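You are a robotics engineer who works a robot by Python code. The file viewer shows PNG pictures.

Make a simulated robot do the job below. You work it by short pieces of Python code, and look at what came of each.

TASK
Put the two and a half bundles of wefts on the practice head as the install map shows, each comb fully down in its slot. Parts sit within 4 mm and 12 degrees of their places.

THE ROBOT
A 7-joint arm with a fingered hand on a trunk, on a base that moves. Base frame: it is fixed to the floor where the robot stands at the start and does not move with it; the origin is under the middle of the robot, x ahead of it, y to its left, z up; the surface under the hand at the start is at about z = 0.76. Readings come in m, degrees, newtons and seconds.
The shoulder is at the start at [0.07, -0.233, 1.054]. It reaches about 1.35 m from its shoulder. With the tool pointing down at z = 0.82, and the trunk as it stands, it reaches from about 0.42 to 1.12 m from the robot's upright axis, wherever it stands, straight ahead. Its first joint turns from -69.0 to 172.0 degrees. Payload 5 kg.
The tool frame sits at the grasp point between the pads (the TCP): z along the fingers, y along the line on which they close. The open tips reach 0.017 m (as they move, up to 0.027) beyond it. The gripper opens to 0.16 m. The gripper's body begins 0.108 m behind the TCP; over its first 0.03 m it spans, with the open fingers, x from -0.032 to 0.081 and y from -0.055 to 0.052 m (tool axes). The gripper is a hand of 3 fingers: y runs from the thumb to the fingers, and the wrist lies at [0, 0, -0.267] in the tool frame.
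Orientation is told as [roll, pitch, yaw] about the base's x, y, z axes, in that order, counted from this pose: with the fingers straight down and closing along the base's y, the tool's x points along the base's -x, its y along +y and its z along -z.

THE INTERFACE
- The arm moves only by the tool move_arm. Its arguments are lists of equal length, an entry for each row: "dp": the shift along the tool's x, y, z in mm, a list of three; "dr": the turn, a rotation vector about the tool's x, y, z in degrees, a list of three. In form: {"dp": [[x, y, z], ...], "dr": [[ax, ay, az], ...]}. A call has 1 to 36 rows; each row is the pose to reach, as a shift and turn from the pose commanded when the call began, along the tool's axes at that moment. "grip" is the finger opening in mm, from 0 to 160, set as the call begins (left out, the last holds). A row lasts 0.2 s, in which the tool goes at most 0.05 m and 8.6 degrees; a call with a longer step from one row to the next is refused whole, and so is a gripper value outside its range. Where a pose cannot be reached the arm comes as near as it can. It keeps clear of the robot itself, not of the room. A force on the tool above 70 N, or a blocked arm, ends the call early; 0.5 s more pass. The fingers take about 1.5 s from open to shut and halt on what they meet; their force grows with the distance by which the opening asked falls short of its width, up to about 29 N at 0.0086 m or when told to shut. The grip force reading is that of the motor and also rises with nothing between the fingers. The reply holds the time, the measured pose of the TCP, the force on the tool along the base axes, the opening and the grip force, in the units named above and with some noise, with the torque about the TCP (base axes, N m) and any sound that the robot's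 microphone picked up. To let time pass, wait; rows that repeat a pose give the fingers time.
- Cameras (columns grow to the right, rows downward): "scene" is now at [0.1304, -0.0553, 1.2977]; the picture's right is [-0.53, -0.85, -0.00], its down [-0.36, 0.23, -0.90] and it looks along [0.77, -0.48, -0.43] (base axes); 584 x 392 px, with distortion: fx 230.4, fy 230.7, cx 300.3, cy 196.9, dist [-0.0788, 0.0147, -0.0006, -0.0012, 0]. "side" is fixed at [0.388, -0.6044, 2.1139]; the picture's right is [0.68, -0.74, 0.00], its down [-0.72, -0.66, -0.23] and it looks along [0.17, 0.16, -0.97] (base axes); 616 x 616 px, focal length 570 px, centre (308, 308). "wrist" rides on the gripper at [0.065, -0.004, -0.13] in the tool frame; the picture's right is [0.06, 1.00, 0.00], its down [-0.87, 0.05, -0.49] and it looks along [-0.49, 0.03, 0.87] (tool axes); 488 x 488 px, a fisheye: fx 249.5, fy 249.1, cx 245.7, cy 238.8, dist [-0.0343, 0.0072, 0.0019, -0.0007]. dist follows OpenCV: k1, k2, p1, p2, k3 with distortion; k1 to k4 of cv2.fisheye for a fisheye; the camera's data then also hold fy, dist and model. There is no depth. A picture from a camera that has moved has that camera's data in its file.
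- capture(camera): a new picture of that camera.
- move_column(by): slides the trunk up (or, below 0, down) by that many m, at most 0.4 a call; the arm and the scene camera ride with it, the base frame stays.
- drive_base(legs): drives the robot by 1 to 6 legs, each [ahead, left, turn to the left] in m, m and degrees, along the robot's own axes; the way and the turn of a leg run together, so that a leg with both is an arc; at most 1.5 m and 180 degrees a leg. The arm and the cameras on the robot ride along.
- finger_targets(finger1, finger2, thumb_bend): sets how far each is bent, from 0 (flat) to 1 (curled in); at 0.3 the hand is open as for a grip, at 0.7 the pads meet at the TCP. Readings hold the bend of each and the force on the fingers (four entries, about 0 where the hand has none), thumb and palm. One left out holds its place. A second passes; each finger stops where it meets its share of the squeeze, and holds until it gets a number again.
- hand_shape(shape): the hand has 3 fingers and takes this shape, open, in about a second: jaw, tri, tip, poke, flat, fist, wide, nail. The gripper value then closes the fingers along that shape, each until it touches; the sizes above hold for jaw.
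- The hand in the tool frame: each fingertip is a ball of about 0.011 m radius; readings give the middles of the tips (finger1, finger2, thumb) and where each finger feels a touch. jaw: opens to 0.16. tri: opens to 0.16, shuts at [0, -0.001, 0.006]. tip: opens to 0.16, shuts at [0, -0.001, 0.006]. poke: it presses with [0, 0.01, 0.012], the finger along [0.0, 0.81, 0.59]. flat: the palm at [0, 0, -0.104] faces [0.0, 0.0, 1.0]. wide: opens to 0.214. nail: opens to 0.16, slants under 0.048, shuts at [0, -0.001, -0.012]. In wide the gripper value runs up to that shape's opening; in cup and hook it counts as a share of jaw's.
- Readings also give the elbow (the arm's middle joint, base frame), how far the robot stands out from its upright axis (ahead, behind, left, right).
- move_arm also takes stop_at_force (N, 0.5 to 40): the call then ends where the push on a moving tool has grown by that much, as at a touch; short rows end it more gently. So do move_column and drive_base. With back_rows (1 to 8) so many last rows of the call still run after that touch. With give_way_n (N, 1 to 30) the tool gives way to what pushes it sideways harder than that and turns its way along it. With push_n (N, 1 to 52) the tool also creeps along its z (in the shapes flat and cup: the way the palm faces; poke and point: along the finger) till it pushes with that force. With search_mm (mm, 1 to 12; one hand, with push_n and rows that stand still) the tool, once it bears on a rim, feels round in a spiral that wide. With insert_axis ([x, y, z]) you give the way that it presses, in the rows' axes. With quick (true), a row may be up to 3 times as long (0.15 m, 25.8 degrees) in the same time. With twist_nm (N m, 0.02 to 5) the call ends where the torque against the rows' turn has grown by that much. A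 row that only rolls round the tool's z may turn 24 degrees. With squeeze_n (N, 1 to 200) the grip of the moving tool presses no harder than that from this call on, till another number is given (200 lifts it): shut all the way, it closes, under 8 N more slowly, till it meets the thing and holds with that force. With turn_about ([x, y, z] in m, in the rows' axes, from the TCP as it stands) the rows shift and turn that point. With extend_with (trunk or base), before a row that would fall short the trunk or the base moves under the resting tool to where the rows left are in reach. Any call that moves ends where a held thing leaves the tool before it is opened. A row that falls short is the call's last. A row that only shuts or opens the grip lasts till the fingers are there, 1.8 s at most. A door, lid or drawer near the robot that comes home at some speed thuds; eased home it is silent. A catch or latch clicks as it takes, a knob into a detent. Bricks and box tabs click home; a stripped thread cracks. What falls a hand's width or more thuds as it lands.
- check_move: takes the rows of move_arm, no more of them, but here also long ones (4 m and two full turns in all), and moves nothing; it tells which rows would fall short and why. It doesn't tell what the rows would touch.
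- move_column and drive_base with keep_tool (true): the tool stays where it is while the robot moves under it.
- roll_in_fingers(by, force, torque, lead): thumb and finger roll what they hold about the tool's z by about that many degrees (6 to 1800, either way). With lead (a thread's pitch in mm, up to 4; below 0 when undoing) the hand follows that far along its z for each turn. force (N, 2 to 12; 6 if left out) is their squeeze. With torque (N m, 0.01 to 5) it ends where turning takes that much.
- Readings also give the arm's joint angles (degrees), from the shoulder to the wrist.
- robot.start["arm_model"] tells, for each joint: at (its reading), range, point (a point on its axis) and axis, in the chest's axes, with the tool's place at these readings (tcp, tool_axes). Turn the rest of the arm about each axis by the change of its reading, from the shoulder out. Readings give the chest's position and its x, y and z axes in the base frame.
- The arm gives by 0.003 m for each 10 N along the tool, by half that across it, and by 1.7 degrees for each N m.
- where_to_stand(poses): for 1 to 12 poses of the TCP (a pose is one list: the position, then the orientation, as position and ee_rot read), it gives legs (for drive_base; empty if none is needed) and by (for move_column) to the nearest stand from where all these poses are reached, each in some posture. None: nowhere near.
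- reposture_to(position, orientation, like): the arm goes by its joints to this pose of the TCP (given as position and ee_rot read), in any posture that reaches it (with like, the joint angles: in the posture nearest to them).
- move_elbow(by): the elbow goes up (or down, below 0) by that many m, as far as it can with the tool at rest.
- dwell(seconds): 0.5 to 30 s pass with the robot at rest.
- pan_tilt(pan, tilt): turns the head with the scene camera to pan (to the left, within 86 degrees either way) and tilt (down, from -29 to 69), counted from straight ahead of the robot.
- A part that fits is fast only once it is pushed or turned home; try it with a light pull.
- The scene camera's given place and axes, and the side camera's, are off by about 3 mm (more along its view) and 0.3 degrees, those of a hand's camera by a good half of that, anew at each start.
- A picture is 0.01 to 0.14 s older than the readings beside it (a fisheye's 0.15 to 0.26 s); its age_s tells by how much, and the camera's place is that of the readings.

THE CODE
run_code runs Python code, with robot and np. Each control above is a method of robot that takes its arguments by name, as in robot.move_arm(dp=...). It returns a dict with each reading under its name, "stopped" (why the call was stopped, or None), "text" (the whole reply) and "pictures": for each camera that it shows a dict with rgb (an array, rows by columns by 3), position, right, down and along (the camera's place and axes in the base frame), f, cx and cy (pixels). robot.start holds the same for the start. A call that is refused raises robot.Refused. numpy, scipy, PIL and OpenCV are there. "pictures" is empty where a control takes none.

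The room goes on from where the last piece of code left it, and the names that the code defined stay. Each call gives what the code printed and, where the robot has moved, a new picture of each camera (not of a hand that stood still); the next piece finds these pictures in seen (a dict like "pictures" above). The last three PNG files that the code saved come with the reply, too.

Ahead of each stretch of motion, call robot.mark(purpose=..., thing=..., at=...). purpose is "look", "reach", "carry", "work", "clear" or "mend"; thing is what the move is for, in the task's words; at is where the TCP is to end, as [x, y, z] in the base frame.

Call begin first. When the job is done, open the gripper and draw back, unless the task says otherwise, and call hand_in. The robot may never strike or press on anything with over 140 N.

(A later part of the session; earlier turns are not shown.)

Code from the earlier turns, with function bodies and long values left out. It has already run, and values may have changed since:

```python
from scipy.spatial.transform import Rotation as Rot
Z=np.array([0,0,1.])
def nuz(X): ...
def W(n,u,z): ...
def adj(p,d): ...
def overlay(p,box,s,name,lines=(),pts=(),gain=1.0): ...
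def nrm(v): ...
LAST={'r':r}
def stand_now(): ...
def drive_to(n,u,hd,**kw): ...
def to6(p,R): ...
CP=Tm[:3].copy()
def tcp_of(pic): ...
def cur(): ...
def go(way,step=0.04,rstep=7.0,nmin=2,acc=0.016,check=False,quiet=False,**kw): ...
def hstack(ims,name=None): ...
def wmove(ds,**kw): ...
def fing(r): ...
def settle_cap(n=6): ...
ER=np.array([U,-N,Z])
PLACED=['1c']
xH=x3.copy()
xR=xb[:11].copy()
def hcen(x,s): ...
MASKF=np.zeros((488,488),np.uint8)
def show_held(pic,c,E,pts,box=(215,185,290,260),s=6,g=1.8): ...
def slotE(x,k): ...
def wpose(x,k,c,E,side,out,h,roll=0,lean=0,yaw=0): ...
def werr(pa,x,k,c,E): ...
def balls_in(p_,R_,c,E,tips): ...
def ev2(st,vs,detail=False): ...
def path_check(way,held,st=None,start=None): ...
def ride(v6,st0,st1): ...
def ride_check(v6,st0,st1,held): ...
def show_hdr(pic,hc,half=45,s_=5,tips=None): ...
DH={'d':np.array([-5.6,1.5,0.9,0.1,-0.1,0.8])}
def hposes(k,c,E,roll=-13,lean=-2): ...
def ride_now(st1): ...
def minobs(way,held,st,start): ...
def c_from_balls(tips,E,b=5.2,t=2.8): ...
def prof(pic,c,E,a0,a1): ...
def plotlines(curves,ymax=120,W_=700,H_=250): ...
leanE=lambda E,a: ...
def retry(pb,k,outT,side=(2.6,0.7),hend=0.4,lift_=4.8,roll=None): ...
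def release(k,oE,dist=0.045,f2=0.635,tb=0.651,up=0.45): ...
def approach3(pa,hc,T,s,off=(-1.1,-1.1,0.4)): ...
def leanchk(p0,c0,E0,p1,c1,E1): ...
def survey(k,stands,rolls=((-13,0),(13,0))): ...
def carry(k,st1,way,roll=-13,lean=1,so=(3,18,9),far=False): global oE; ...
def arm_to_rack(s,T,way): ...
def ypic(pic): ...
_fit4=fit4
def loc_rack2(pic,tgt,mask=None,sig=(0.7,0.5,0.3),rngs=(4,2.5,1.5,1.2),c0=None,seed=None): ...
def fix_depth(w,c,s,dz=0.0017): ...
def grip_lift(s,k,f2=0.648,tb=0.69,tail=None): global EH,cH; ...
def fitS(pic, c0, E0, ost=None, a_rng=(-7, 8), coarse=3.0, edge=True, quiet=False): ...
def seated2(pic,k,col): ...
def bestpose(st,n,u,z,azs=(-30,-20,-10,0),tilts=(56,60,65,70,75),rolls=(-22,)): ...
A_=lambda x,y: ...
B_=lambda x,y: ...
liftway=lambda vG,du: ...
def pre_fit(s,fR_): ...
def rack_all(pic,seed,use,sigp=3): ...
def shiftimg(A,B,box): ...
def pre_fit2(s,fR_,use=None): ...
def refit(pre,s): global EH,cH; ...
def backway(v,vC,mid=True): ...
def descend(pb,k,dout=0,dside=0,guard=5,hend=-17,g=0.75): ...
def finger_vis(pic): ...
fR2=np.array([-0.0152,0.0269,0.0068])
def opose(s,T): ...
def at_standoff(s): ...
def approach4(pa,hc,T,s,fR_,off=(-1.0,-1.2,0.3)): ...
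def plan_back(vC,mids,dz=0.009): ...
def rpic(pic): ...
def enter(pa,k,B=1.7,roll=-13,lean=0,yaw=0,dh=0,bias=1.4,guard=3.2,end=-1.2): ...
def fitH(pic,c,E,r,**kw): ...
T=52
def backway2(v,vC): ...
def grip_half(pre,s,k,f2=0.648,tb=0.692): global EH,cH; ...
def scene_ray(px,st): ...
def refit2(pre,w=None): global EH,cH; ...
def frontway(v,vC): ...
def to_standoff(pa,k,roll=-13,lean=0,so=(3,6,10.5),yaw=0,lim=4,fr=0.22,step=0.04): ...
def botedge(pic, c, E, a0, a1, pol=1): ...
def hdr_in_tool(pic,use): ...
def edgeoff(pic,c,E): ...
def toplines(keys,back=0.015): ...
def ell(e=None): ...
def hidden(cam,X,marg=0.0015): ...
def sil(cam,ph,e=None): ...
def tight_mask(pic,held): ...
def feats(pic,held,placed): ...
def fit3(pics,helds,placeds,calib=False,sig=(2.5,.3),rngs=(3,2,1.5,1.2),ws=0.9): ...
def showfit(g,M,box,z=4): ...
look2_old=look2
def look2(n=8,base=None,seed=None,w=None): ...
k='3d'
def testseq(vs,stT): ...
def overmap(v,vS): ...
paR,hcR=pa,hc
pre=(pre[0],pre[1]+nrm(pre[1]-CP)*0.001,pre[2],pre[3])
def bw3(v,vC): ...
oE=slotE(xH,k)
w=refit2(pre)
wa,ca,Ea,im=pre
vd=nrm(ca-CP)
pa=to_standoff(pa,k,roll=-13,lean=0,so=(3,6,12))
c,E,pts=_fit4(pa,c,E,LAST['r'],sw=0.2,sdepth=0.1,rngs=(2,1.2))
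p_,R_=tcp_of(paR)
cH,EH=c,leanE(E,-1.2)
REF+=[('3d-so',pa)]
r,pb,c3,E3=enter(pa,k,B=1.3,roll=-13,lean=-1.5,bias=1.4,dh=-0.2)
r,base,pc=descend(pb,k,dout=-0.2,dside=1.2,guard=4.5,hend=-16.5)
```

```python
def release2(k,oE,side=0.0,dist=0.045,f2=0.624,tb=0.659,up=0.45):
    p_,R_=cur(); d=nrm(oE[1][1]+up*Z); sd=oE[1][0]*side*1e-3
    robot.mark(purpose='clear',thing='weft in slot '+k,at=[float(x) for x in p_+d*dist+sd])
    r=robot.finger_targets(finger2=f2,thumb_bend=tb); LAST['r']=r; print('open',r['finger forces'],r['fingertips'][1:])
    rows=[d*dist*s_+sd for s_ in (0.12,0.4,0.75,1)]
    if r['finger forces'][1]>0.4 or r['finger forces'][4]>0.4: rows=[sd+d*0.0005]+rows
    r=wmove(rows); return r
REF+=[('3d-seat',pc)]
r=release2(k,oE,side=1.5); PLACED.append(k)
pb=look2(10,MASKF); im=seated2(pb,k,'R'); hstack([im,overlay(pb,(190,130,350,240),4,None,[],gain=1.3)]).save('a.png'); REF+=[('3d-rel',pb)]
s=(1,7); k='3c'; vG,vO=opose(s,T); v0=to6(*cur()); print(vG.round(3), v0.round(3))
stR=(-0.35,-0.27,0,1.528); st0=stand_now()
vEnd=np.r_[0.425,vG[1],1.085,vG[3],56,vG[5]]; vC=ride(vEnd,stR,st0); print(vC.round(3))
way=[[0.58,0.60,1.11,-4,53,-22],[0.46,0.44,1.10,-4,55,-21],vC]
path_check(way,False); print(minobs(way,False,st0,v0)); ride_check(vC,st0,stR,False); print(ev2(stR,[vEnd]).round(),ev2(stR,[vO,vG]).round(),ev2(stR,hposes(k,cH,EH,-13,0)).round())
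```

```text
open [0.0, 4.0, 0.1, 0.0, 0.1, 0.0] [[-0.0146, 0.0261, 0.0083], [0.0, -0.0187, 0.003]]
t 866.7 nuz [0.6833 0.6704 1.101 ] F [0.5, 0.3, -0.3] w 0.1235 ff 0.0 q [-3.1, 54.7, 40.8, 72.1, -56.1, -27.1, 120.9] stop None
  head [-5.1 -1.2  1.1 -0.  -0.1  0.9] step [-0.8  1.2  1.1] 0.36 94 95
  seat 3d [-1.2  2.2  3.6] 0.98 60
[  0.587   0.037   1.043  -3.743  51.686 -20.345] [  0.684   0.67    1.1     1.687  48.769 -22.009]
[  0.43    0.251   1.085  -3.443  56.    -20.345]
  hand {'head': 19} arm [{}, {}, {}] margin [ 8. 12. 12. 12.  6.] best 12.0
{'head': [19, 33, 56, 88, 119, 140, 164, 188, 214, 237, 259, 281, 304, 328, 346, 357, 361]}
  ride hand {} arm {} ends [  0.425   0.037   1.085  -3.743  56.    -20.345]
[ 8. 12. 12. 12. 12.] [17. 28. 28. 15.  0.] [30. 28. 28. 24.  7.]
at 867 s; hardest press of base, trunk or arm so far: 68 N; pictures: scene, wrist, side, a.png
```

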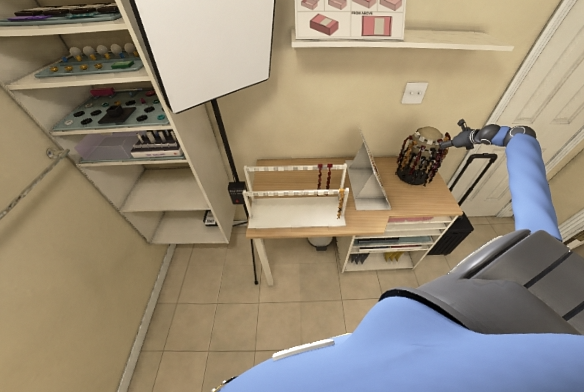

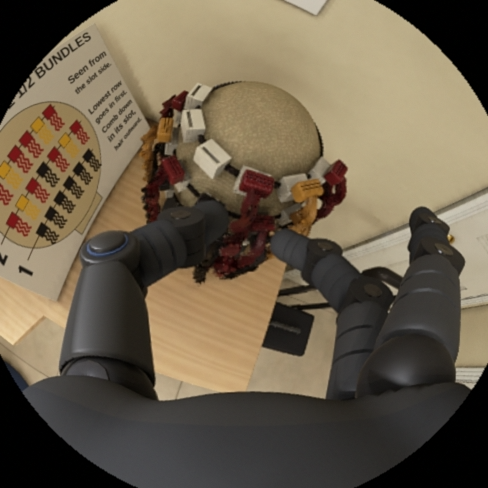

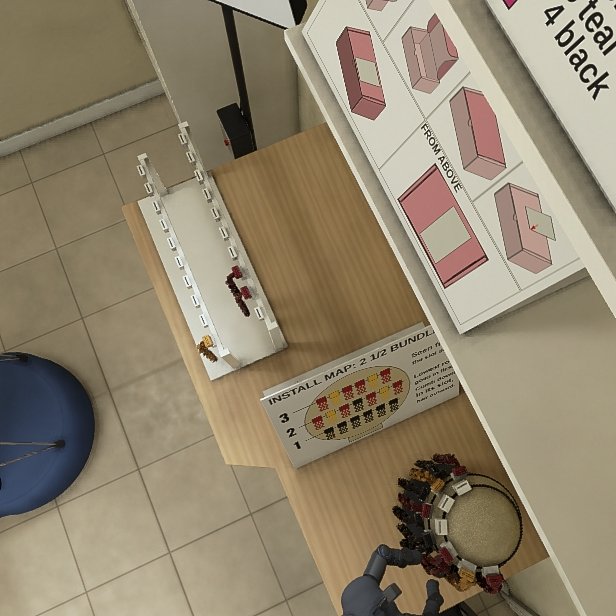

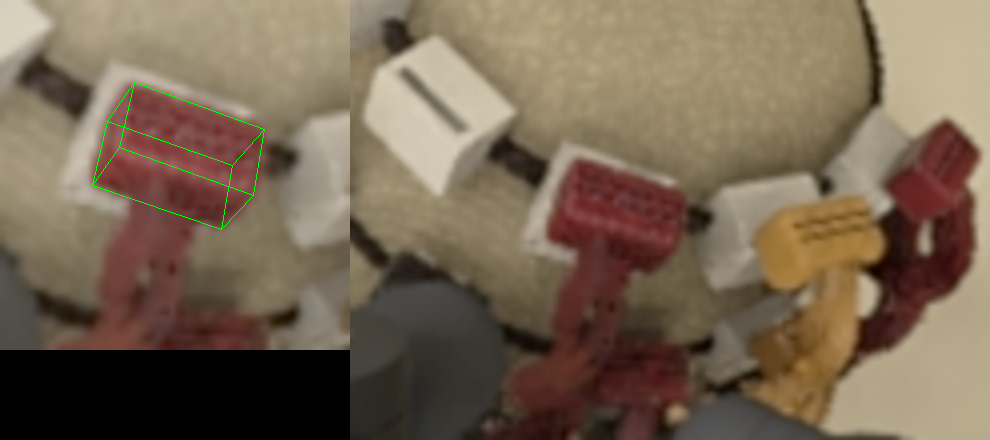

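```python
robot.mark(purpose='reach',thing='red weft on the rack',at=[float(x) for x in W(*vG[:3])])
r=go(way,check=True,step=0.045); assert r['stopped'] is None
assert ride_now(stR)>0.03
r=drive_to(*stR[:3])
r=go([vO],check=True)
pa,hc=at_standoff(s); print(nuz(np.array(r['elbow'])))
```

```text
t 870.2 nuz [0.4298 0.2524 1.0854] F [1.1, -0.2, 0.1] w 0.1236 ff 0.2 q [-16.6, 15.7, 31.8, 132.8, -31.1, -64.7, 115.8] stop None
   rows 16 err [-1.1 -0.4 -0.7 -0.2  0.1 -0.1]
  ride arm (real elbow) {}
t 872.3 nuz [0.4279 0.0405 1.0855] F [1.1, 0.6, -0.2] w 0.1236 ff 0.0 q [-16.5, 15.7, 31.6, 132.8, -30.8, -64.6, 115.4] stop None
stand [-0.349 -0.265 -0.1    1.529]
t 874.1 nuz [0.5479 0.0397 1.0593] F [-0.8, 0.3, 0.3] w 0.1236 ff 0.2 q [-3.6, 20.3, 27.7, 118.4, -34.8, -67.2, 117.2] stop None
   rows 7 err [-2.2  3.1 -0.4 -0.2  0.2 -0.1]
  rack [-3.5  2.  -1.5  0.2  0.3  0.4] [ 0.8 -0.1 -0.1] 0.93 3
[0.5932 0.0453 1.0372] [[0.0158, 0.115, -0.007], [-0.0144, 0.026, 0.0065], [-0.0002, -0.022, 0.005]]
[array([21.8, 49.9, 16.3]), array([-29.4,  50.1,  15.1])]
[-0.1084  0.1152  1.0032]
at 874 s; hardest press of base, trunk or arm so far: 68 N; pictures: scene, wrist, side, a.png
```

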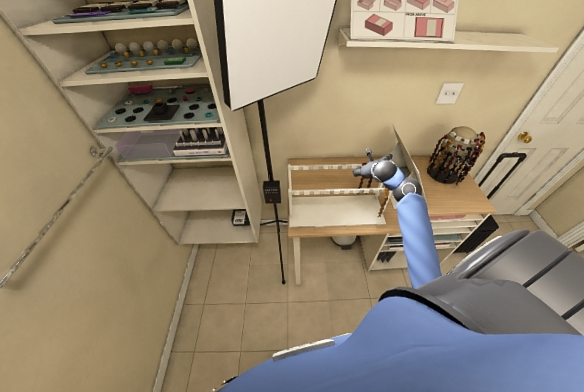

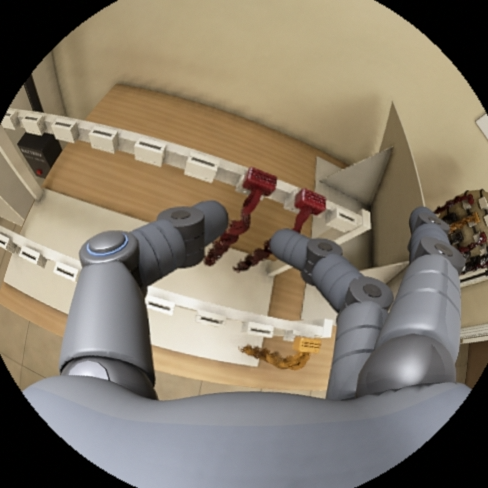

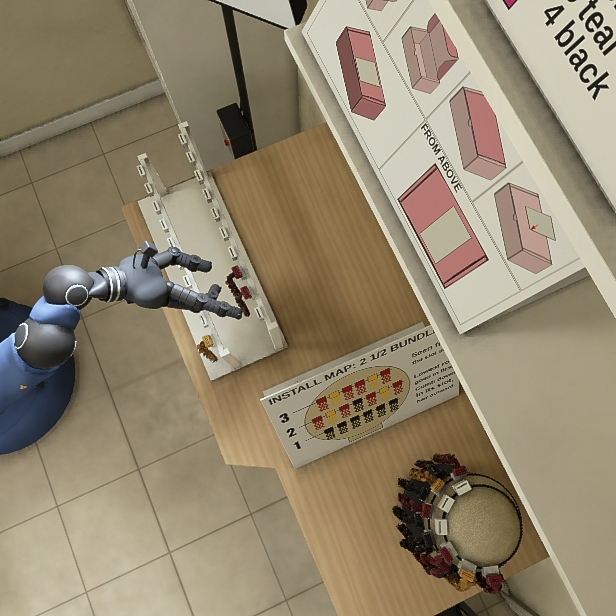

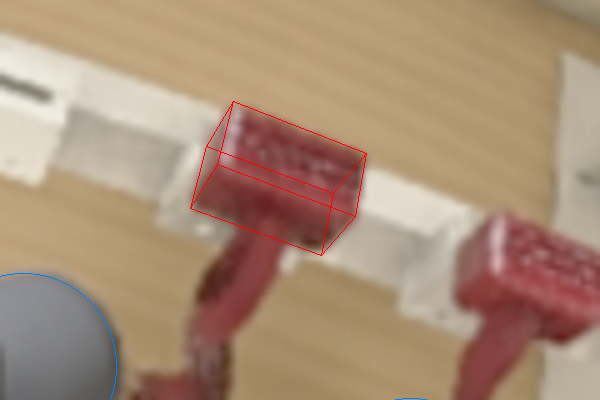

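```python
paR,hcR=pa,hc
pre=approach4(pa,hc,T,s,fR2,off=(-1.6,-2.5,0.3))
cH,EH=pre[1],pre[2]; st0=stand_now()
v=to6(*cur())+[0,0,0.009,0,0,0]
def bw4(v,vC):
    n,u,z,az,T_,ro=v
    return [[n,u,z+0.011,az,T_,ro],[n-0.012,u,z+0.04,az,T_+1,ro],[n-0.028,u+0.002,1.14,az-1,57,ro],[0.54,u+0.008,1.192,az-2,61,ro],[0.487,u+0.028,1.212,az-4,62,ro-1],[0.437,u+0.11,1.205,az-8,60,ro-3],[0.45,0.31,1.185,az-17,58,ro-6],list(vC)]
vC=np.array([0.56,0.47,1.155,-30,56,-31]); way=bw4(v,vC); path_check(way,True,start=v); print(minobs(way,True,st0,v))
print(wpose(xH,k,cH,EH,3,6,11,-13,0).round(3))
```

```text
t 875.4 nuz [0.5927 0.0401 1.0468] F [-4.5, 1.6, 3.0] w 0.1236 ff 3.4 q [-1.0, 23.5, 23.2, 112.4, -27.8, -65.4, 113.9] stop None
  ff [0.0, 6.1, 0.0, 0.0, 0.0, 0.1]
  held [-0.0046  0.0067  0.0083] d [ 0.3  1.8 -0.9] [-0.5  0.1] sd 0.76 68 balls [array([21.4,  5.6,  3.4]), array([-29.7,   4.9,   2.2])]
  depth corrections [1.8]
  held [-0.0053  0.0068  0.0098] d [-0.  -0.   0.1] [-0.6  0.1] sd 0.82 66 balls [array([21. ,  6.5,  4.8]), array([-30.1,   5.7,   3.7])]
  balls [array([21. ,  6.5,  4.8]), array([-30.1,   5.7,   3.7])]
  hand {'rackF': 1, 'rackB': -12} arm [{}, {}, {}] margin [-1.  9.  9.  5. -7.] best 9.0
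{'rackF': [52, 49, 37, 25, 11, 1, 12, 13, 23, 27, 27, 49, 81, 115, 149, 182, 212, 230, 241, 248, 251], 'rackB': [-12, -12, -12, -1, 13, 39, 73, 101, 121, 129, 128, 134, 147, 167, 187, 194, 198, 206, 214, 220, 223]}
[  0.73    0.613   1.106 -37.413  53.589 -36.473]
at 876 s; hardest press of base, trunk or arm so far: 68 N; pictures: scene, wrist, side, a.png
```

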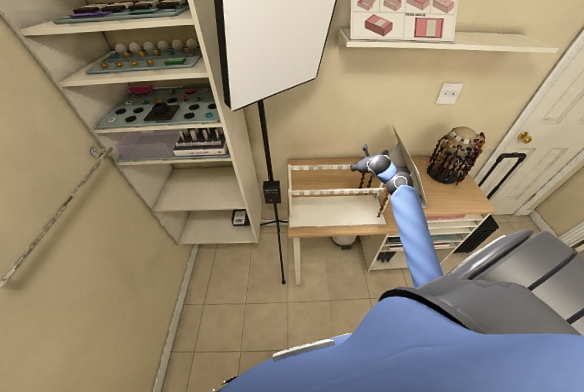

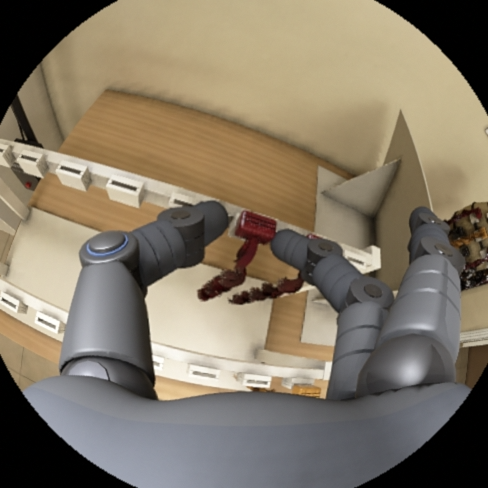

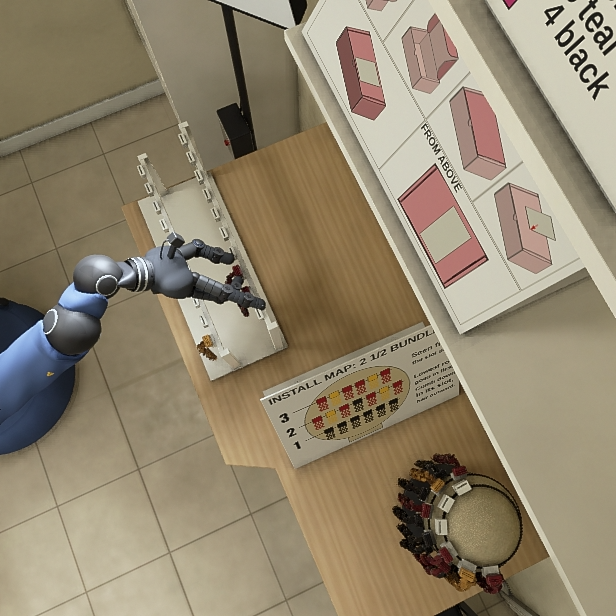

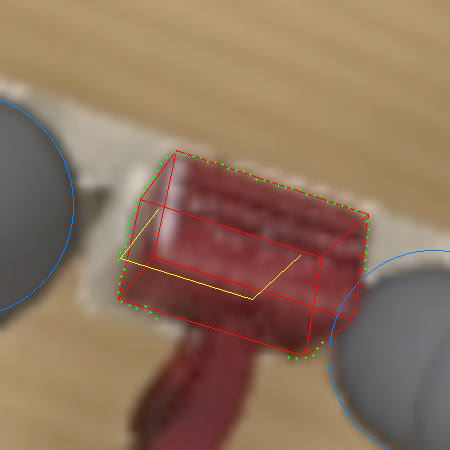

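```python
pre=(pre[0],pre[1]-nrm(pre[1]-CP)*0.0005,pre[2],pre[3])
r=grip_half(pre,s,k,f2=0.647,tb=0.695)
w=refit2(pre)
```

```text
{'finger forces': [0.0, 11.4, 0.1, 0.0, 6.6, 0.1], 'fingertips': [[0.0158, 0.115, -0.007], [-0.0159, 0.0254, 0.007], [0.0003, -0.014, 0.0057]]}
  F nuz [-2.6  2.6  4.1] mean [-5.5  3.3  3.6] [0.1, 0.63, 0.69]
t 878.8 nuz [0.5965 0.0388 1.0545] F [0.2, -1.0, -0.2] w 0.1155 ff 8.0 q [-0.4, 23.3, 24.0, 112.8, -30.1, -65.8, 115.1] stop None
    {'finger forces': [0.0, 8.4, 0.0, 0.1, 7.3, 0.0], 'fingertips': [[0.0158, 0.115, -0.007], [-0.0159, 0.0254, 0.007], [0.0003, -0.014, 0.0057]]}
  F nuz [ 0.6  0.8 -0.2]
  stitch fit [-0.0054  0.0082  0.0095] [ 0.  -0.1  0.4] contrast -33.2
  held [-0.0053  0.0083  0.0096] d [ 0.  -0.1  0.1] [-0.8 -0. ] sd 0.98 33 balls [array([18.4,  7.1,  3.1]), array([-24. ,   3.6,   5.2])]
  held [-0.0052  0.0083  0.0096] d [-0.  0.  0.] [ 0. -0.] sd 0.96 33 balls [array([18.4,  7.1,  3.1]), array([-24. ,   3.6,   5.2])]
at 879 s; hardest press of base, trunk or arm so far: 68 N; pictures: scene, wrist, side, a.png, b.png
```

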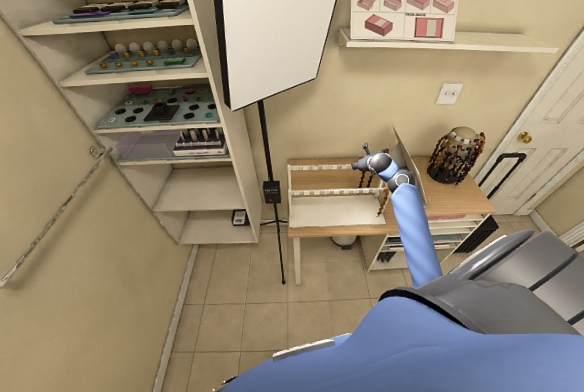

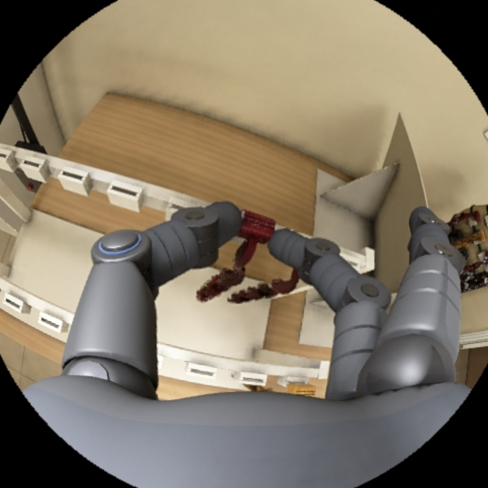

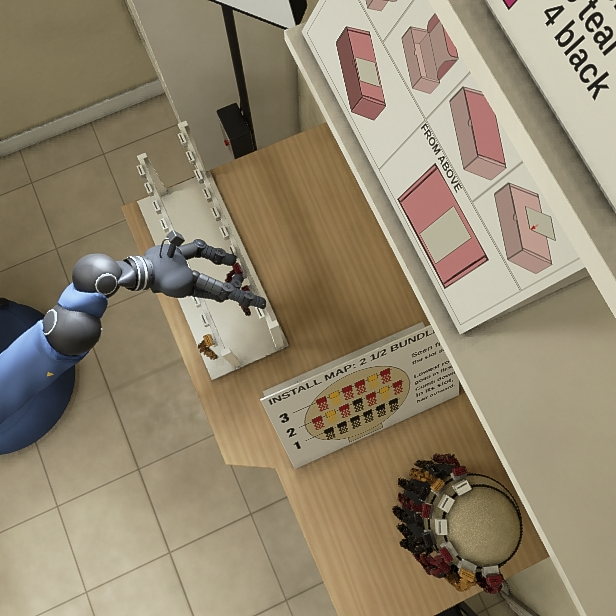

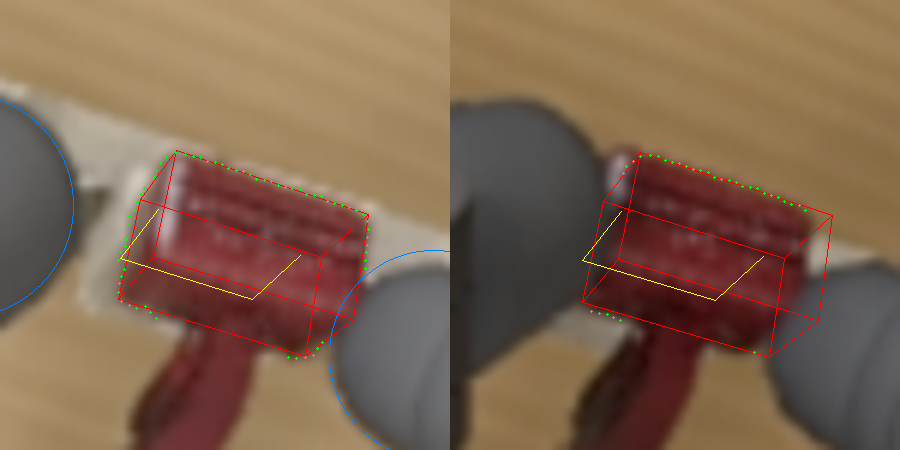

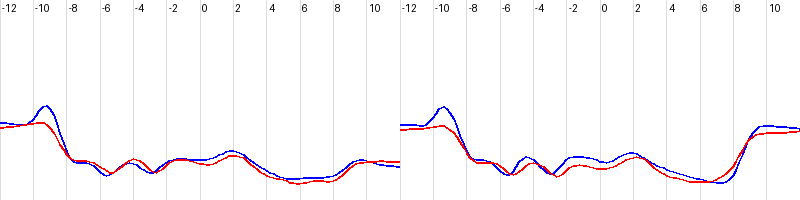

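```python
c,E,pts=_fit4(w,cH-EH[0]*0.002,EH,LAST['r'],sw=0.2,sdepth=0.1); c,E,pts=_fit4(w,c,E,LAST['r'],sw=0.2,sdepth=0.1,rngs=(2,1.2)); cH,EH=c,E
show_held(w,c,E,pts,g=1.2).save('b.png')
r=go(bw4(to6(*cur()),vC),check=True,step=0.045,acc=0.013); fing(r)
assert r['stopped'] is None and min(r['finger forces'][1],r['finger forces'][4])>4
oE=slotE(xH,k)
pa=look2(seed=[-4,-1,0,0,0,0.6]); print(werr(pa,xH,k,cH,EH)); REF+=[('3c-mid',pa)]
hstack([show_held(pa,cH,EH,np.zeros((0,2)),g=1.2),showfit(*DH['fit'],np.array((190,60,350,210)),3)]).save('a.png')
```

```text
held [-0.0046  0.0061  0.0095] d [-0.3 -0.  -0. ] [0.5 0. ] sd 0.96 44 balls [array([20.7,  6.9,  3.2]), array([-21.7,   3.8,   5.2])]
  held [-0.0045  0.0061  0.0094] d [-0.  0.  0.] [0.3 0. ] sd 0.96 44 balls [array([20.8,  6.8,  3.2]), array([-21.7,   3.9,   5.1])]
t 883.3 nuz [0.5585 0.4715 1.1517] F [-0.4, 0.4, 0.8] w 0.1154 ff 8.0 q [-11.8, 39.9, 51.4, 100.9, -39.8, -59.0, 122.4] stop None
   rows 20 err [-2.   1.2 -2.9 -0.1 -0.2  0.1]
    {'finger forces': [0.0, 7.9, 0.0, 0.0, 7.9, 0.1], 'fingertips': [[0.0158, 0.115, -0.007], [-0.0159, 0.0254, 0.007], [-0.0007, -0.0138, 0.0043]]}
  head [-6.2 -0.9 -1.1 -0.4  0.2  0.8] step [-2.2  0.1 -1.1] 0.46 110 110
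[-59.3 219.4  56.4  -9.1   3.8   4.2]
at 884 s; hardest press of base, trunk or arm so far: 68 N; pictures: scene, wrist, side, b.png, a.png
```

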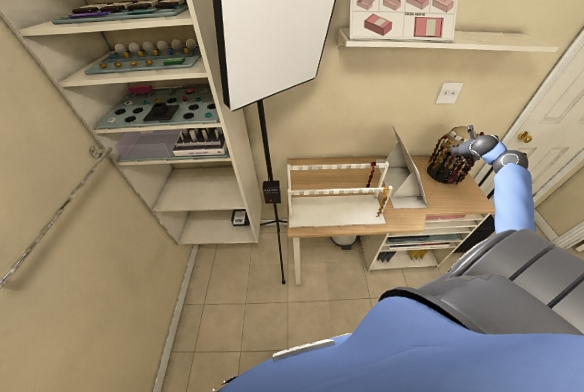

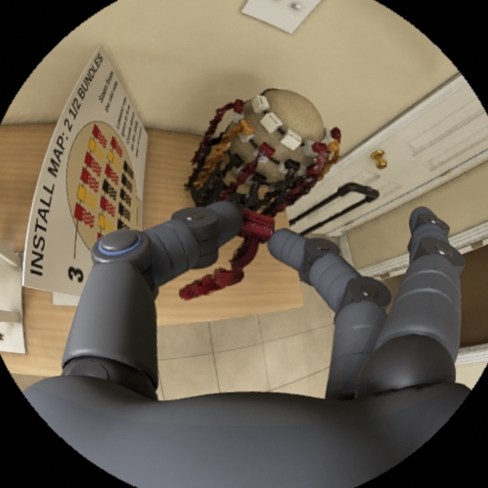

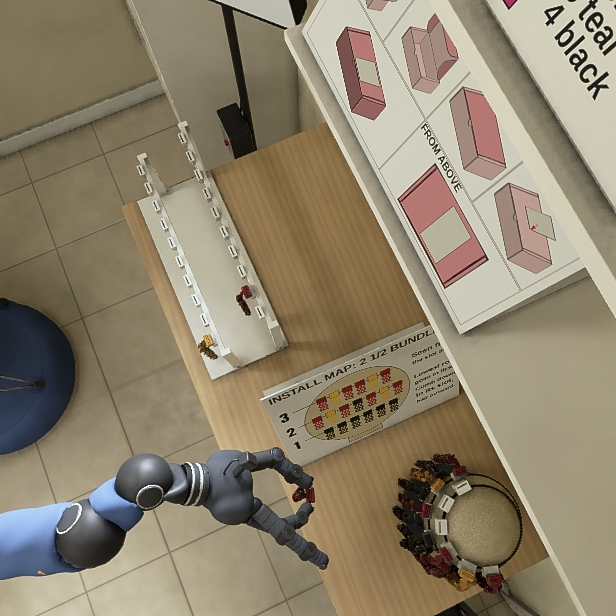

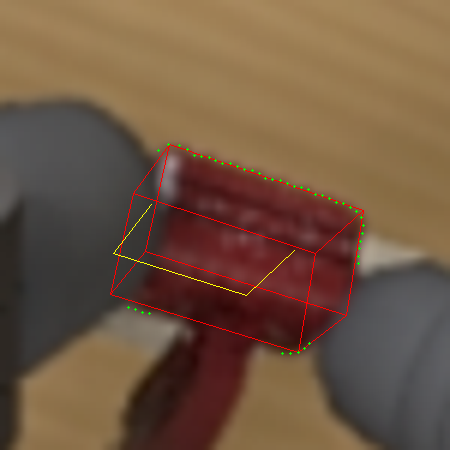

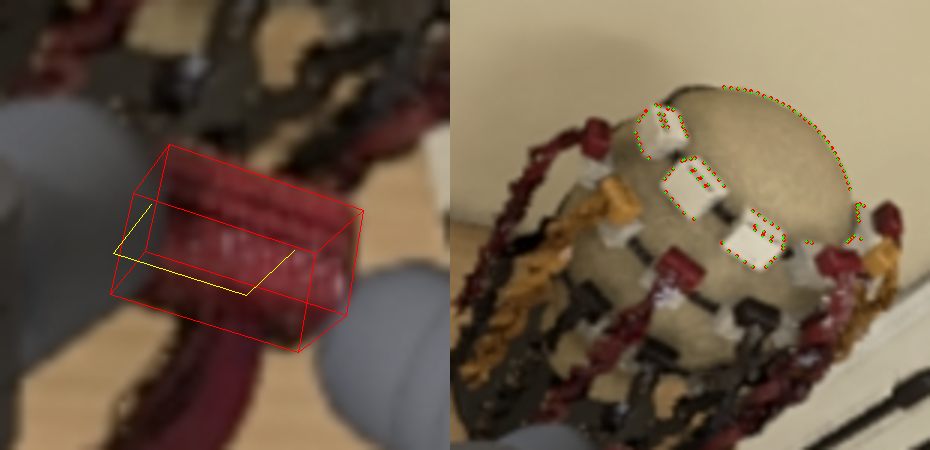

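```python
pa=to_standoff(pa,k,roll=-13,lean=0,so=(3,5.5,11))
c,E,pts=_fit4(pa,cH,EH,LAST['r'],sw=0.2,sdepth=0.1); c,E,pts=_fit4(pa,c,E,LAST['r'],sw=0.2,sdepth=0.1,rngs=(2,1.2)); print(werr(pa,xH,k,c,E))
p_,R_=tcp_of(paR); print('rack',edgeoff(paR,R_.T@(hcR-p_),ER@R_),'pre',edgeoff(*pre[:3]),'held',edgeoff(pa,c,E))
hstack([show_held(pa,c,E,pts),showfit(*DH['fit'],np.array((150,75,330,245)),3)]).save('a.png')
```

```text
clear (np.float64(24.9), '2:h3d')
  arm  34 map215 |  37 head228 |  36 head228 |  23 head228
  hand {'head': -10}
t 886.6 nuz [0.7331 0.613  1.1069] F [0.5, -0.2, 0.0] w 0.1153 ff 7.9 q [8.5, 56.8, 26.2, 60.6, -23.0, -46.1, 112.4] stop None
    {'finger forces': [0.0, 7.6, 0.1, 0.0, 7.5, 0.0], 'fingertips': [[0.0158, 0.115, -0.007], [-0.0159, 0.0254, 0.007], [-0.0007, -0.0138, 0.0043]]}
  head [-4.6  0.  -1.1 -0.2  0.1  0.6] step [1.6 0.9 0. ] 0.57 89 95
[  3.5   4.3  12.3 -12.7  -0.   -0.2]
  stitch fit [-0.0044  0.0061  0.0095] [ 0.  -0.1  0. ] contrast -22.6
[  3.5   4.2  12.3 -12.7  -0.   -0.2]
  held [-0.0043  0.0057  0.0096] d [-0.4 -0.2  0. ] [-0.1 -0. ] sd 0.95 45 balls [array([21.2,  7.1,  3.2]), array([-20.9,   5.7,   5.3])]
  held [-0.0043  0.0057  0.0096] d [-0. -0. -0.] [ 0.1 -0. ] sd 0.88 44 balls [array([21.2,  7.1,  3.3]), array([-20.9,   5.7,   5.3])]
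[  3.1   4.1  12.2 -12.6  -0.   -0.2]
rack [(-0.6, 41), (-0.7, 60)] pre [(0.2, 34), (0.4, 54)] held [(0.4, 78), (0.3, 46)]
at 887 s; hardest press of base, trunk or arm so far: 68 N; pictures: scene, wrist, side, a.png
```

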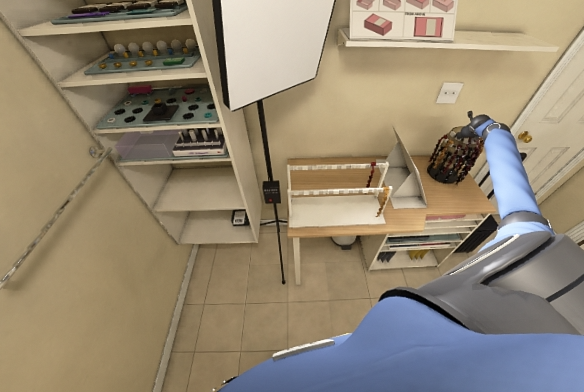

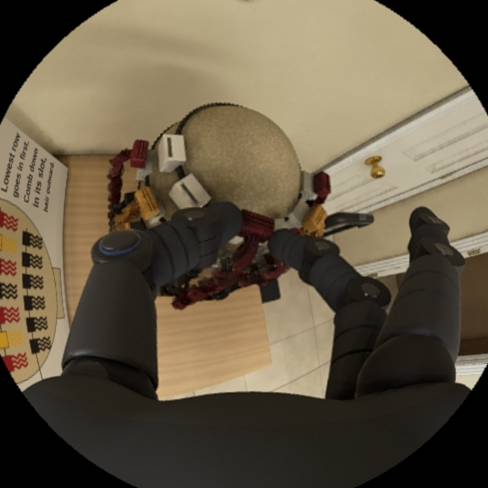

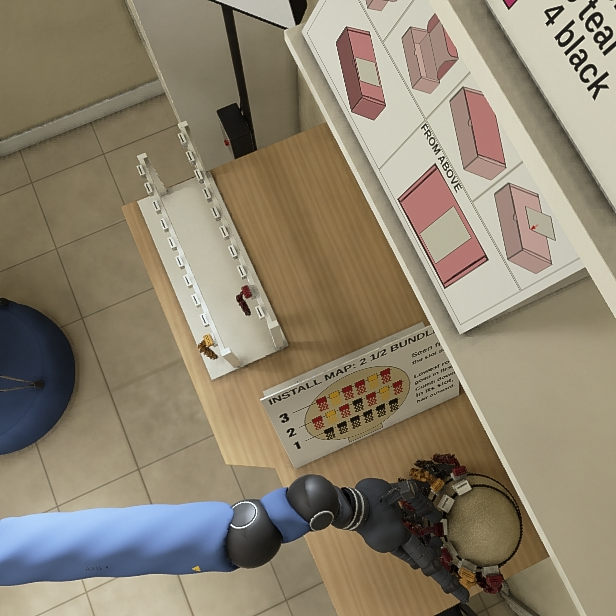

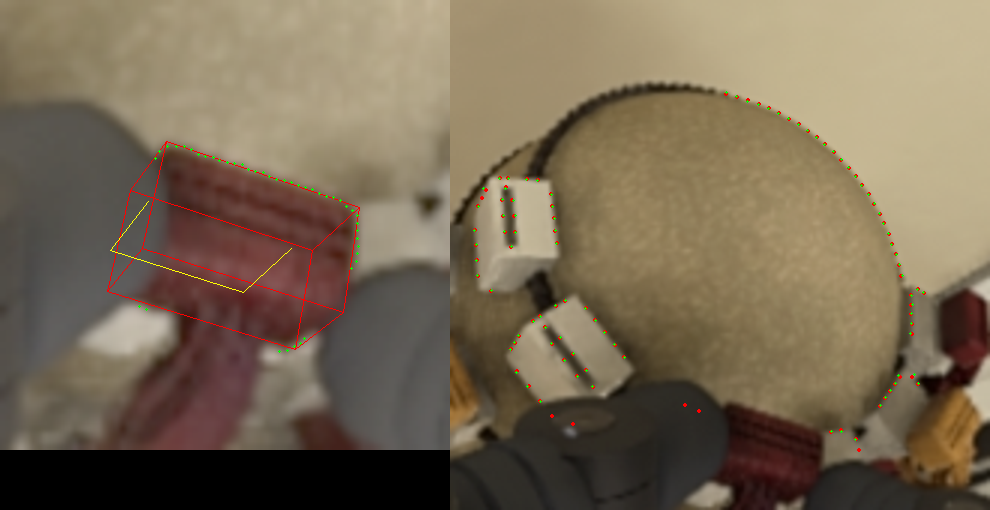

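```python
c,E,pts=_fit4(pa,c,leanE(E,-5.5),LAST['r'],sw=0.2,sdepth=0.1,rngs=(2,1.2)); cH,EH=c,E; REF+=[('3c-so',pa)]; print(werr(pa,xH,k,cH,EH),edgeoff(pa,c,E))
r,pb,c3,E3=enter(pa,k,B=1.3,roll=-13,lean=-4,bias=1.9,dh=-0.2)
```

```text
held [-0.0044  0.0058  0.0095] d [ 0.1  0.1 -0. ] [-0.2 -0. ] sd 0.77 44 balls [array([21. ,  7.3,  2.6]), array([-21. ,   6. ,   4.8])]
[  3.4   6.4  11.7 -12.7  -5.6  -0.6] [(-0.4, 81), (-0.4, 56)]
  clear (np.float64(15.4), 'T:3b')
t 888.7 F [ 0.4   0.08 -0.35] mean ff 7.6 7.6 tips [[25.4, 7.0], [-13.8, 4.3]] None
  head [-5.1 -0.  -0.1 -0.3  0.   0.6] step [-0.4 -0.   1. ] 0.51 95 97
[  0.2   1.7  -1.1 -13.   -3.7  -0.1]
  stitch fit [-0.0048  0.0057  0.0093] [0.   0.45 0.  ] contrast -20.0
[  0.2   2.1  -1.3 -13.   -3.7  -0.1]
at 889 s; hardest press of base, trunk or arm so far: 68 N; pictures: scene, wrist, side, a.png
```

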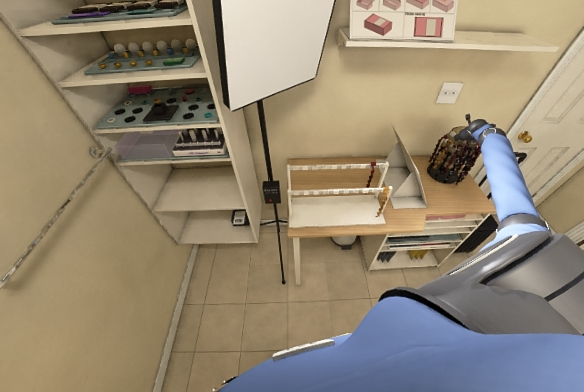

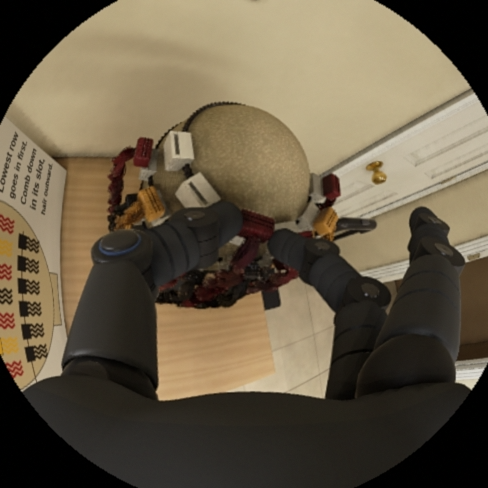

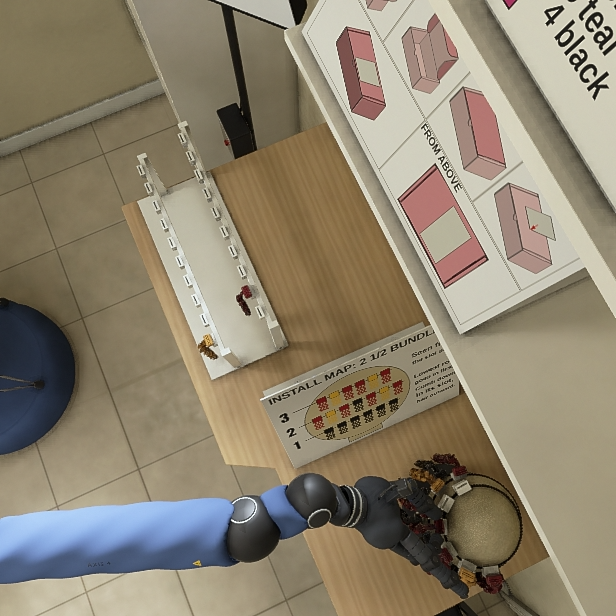

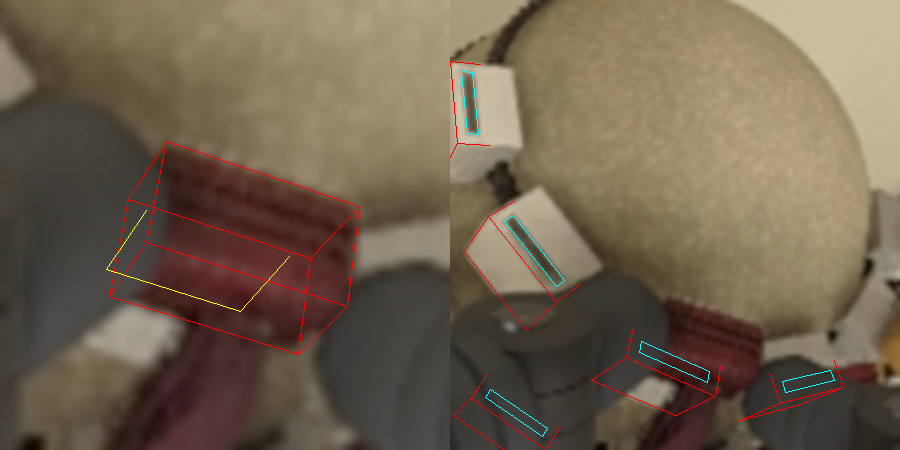

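```python
r,base,pc=descend(pb,k,dout=0.2,dside=0.5,guard=5,hend=-16.5)
```

```text
final roll, lean -1.4 -3.8
  clear (np.float64(6.0), 'T:3c')
t 892.2 F [-1.69  1.37  4.58] mean ff 3.6 1.9 tips [[23.5, 6.8], [-15.9, 6.7]] stopped in row 12: the force on the tool changed by as much as was asked; the commanded pose now lies on the row's line, as far along as the tool got
  head [-3.1  0.5  0.9 -0.  -0.1  0.9] step [1.9 0.5 1. ] 0.53 89 92
[  0.9   3.4 -11.9  -1.1  -4.1   0.5]
at 892 s; hardest press of base, trunk or arm so far: 68 N; pictures: scene, wrist, side, a.png
```

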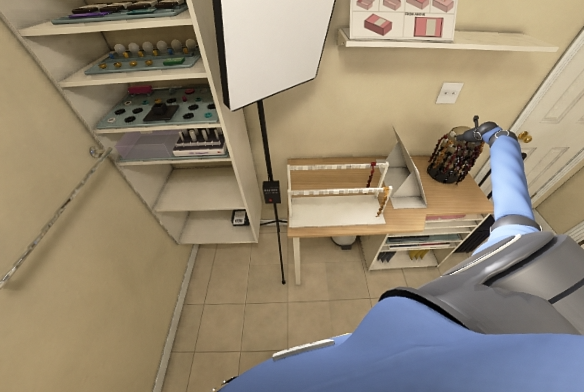

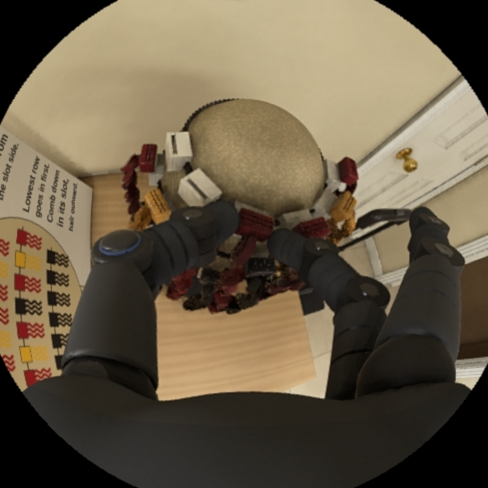

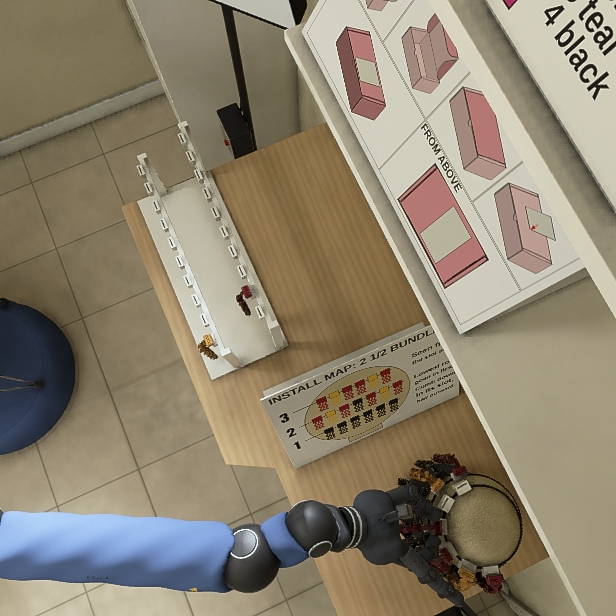

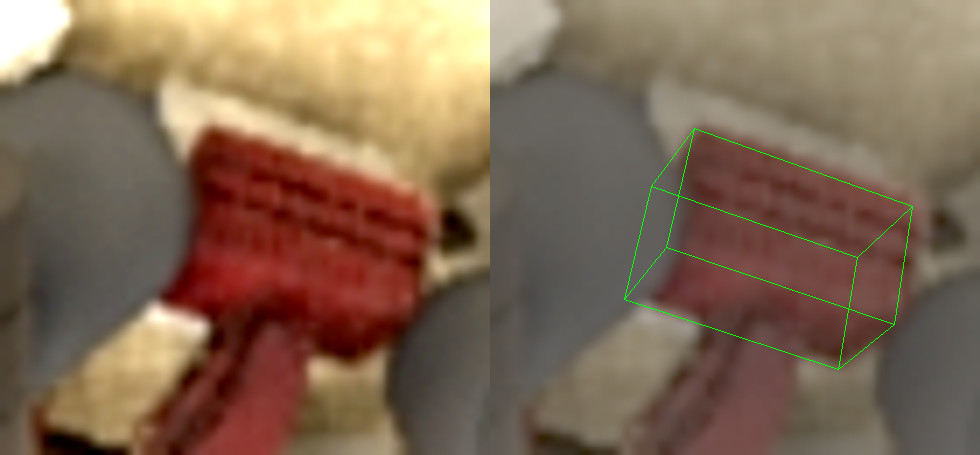

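```python
REF+=[('3c-seat',pc)]
r=release2(k,oE,side=0); PLACED.append(k)
pb=look2(10,MASKF); im=seated2(pb,k,'R'); hstack([im,overlay(pb,(190,130,350,240),4,None,[],gain=1.3)]).save('a.png'); REF+=[('3c-rel',pb)]
```

```text
open [0.0, 0.0, 0.0, 0.0, 0.0, 0.0] [[-0.015, 0.0259, 0.0067], [-0.0005, -0.0244, 0.0056]]
t 894.7 nuz [0.6973 0.6027 1.1023] F [-0.6, 0.5, 0.5] w 0.1243 ff 0.0 q [3.2, 51.8, 40.0, 66.3, -31.3, -43.7, 118.0] stop None
  head [-4.4  1.   0.2 -0.1 -0.1  0.8] step [-1.3  0.5 -0.8] 0.37 86 86
  seat 3c [-0.9  1.7  2.3] 0.91 59
at 895 s; hardest press of base, trunk or arm so far: 68 N; pictures: scene, wrist, side, a.png
```

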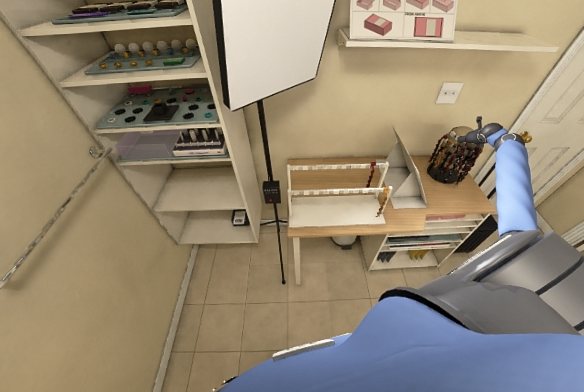

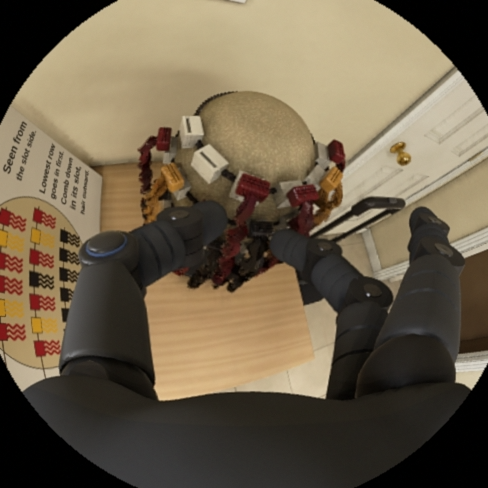

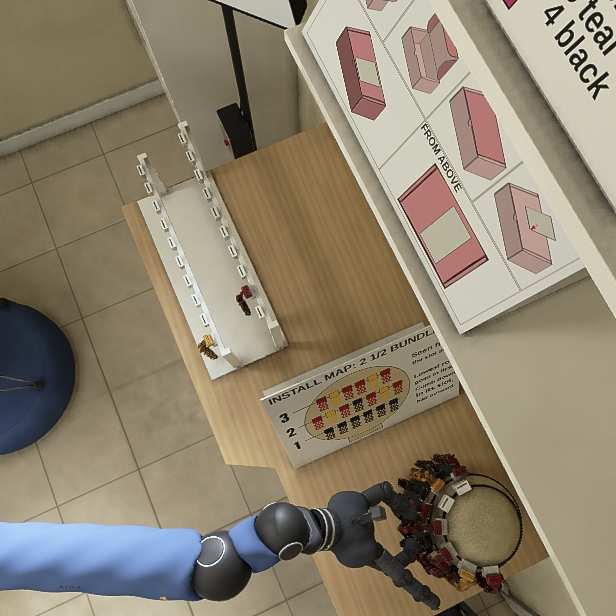

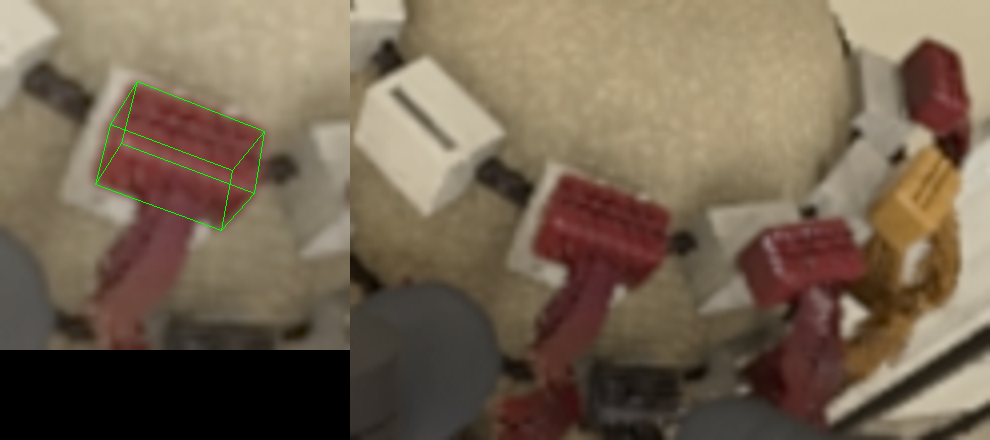

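```python
s=(0,9); k='3b'; vG,vO=opose(s,T); v0=to6(*cur()); st0=stand_now(); print(vG.round(3), v0.round(3))
way=[[0.58,0.52,1.12,-24,51,-22],[0.445,0.35,1.095,-13,52,-21],[0.412,0.19,1.045,-6,52,-20.5],vO]
path_check(way,False); print(minobs(way,False,st0,v0))
print(testseq(way+[vG,vG+[-0.03,0,0.05,0,0,0],[0.43,0.25,1.11,-15,54,-24],[0.46,0.38,1.14,-35,55,-28],[0.62,0.47,1.15,-58,55,-33]]+hposes(k,cH,EH,-13,-2),st0))
```

```text
[  0.479   0.129   0.988  -3.743  51.686 -20.345] [  0.697   0.603   1.102 -28.512  52.79  -21.812]
  hand {'rackF': 1, 'head': 21} arm [{}, {}, {}] margin [ 9. 21. 20. 17.  2.] best 21.0
{'rackF': [374, 365, 345, 319, 293, 266, 242, 217, 190, 166, 143, 123, 99, 71, 52, 36, 17, 5, 1], 'head': [21, 38, 67, 104, 142, 170, 197, 225, 253, 280, 306, 331, 356, 381, 406, 425, 432, 435, 436]}
every row is in reach
at 895 s; hardest press of base, trunk or arm so far: 68 N; pictures: scene, wrist, side
```

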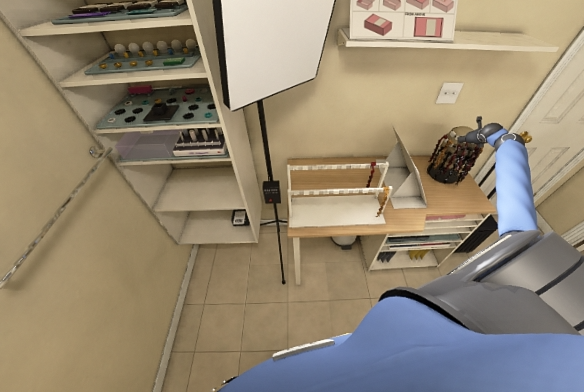

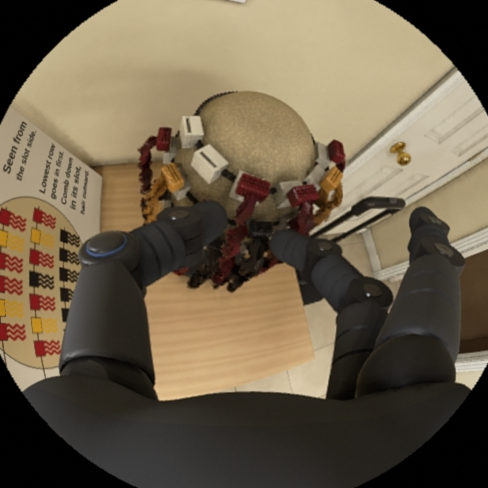

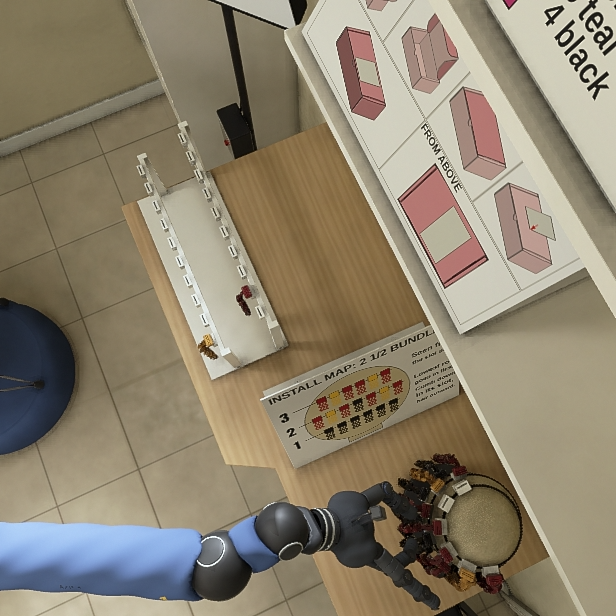

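```python
robot.mark(purpose='reach',thing='yellow weft on the rack',at=[float(x) for x in W(*vG[:3])])
r=go(way,check=True,step=0.045); assert r['stopped'] is None
w=settle_cap(10); p0=adj(w,np.array([-2.5,1.0,0.5,0.1,0.3,0.3])); p_,R_=tcp_of(p0)
c0=R_.T@(hcen(xR,s)-p_); cs0,Es0=fitS(w,c0,ER@R_,coarse=4,edge=True); print((ER@(R_@(cs0-c0))*1e3).round(1))
hcY=p_+R_@cs0; print(nuz(hcY).round(4), nuz(hcen(xR,s)).round(4))
print(balls_in(p_,R_,hcY,ER,[fR2,LAST['r']['fingertips'][2]]), r['fingertips'])
show_hdr(p0,hcY,tips=LAST['r']['fingertips']).save('a.png')
```

```text
t 898.6 nuz [0.4421 0.1274 1.0044] F [0.4, 0.9, -0.1] w 0.1243 ff 0.0 q [-13.7, 11.0, 42.9, 122.2, -42.0, -57.0, 112.2] stop None
   rows 18 err [ 0.5 -1.2 -1.4 -0.3  0.   0. ]
  stitch fit [0.0098 0.0114 0.049 ] [-0.2  -0.55 -0.4 ] contrast -77.6
[-0.2 -0.5  0.3]
[0.4857 0.1366 0.9833] [0.4852 0.1368 0.983 ]
[array([19.3, 46.5, 16.9]), array([-31.6,  45.6,  15.6])] [[0.0158, 0.115, -0.007], [-0.015, 0.0259, 0.0067], [0.0001, -0.0217, 0.0057]]
at 899 s; hardest press of base, trunk or arm so far: 68 N; pictures: scene, wrist, side, a.png
```

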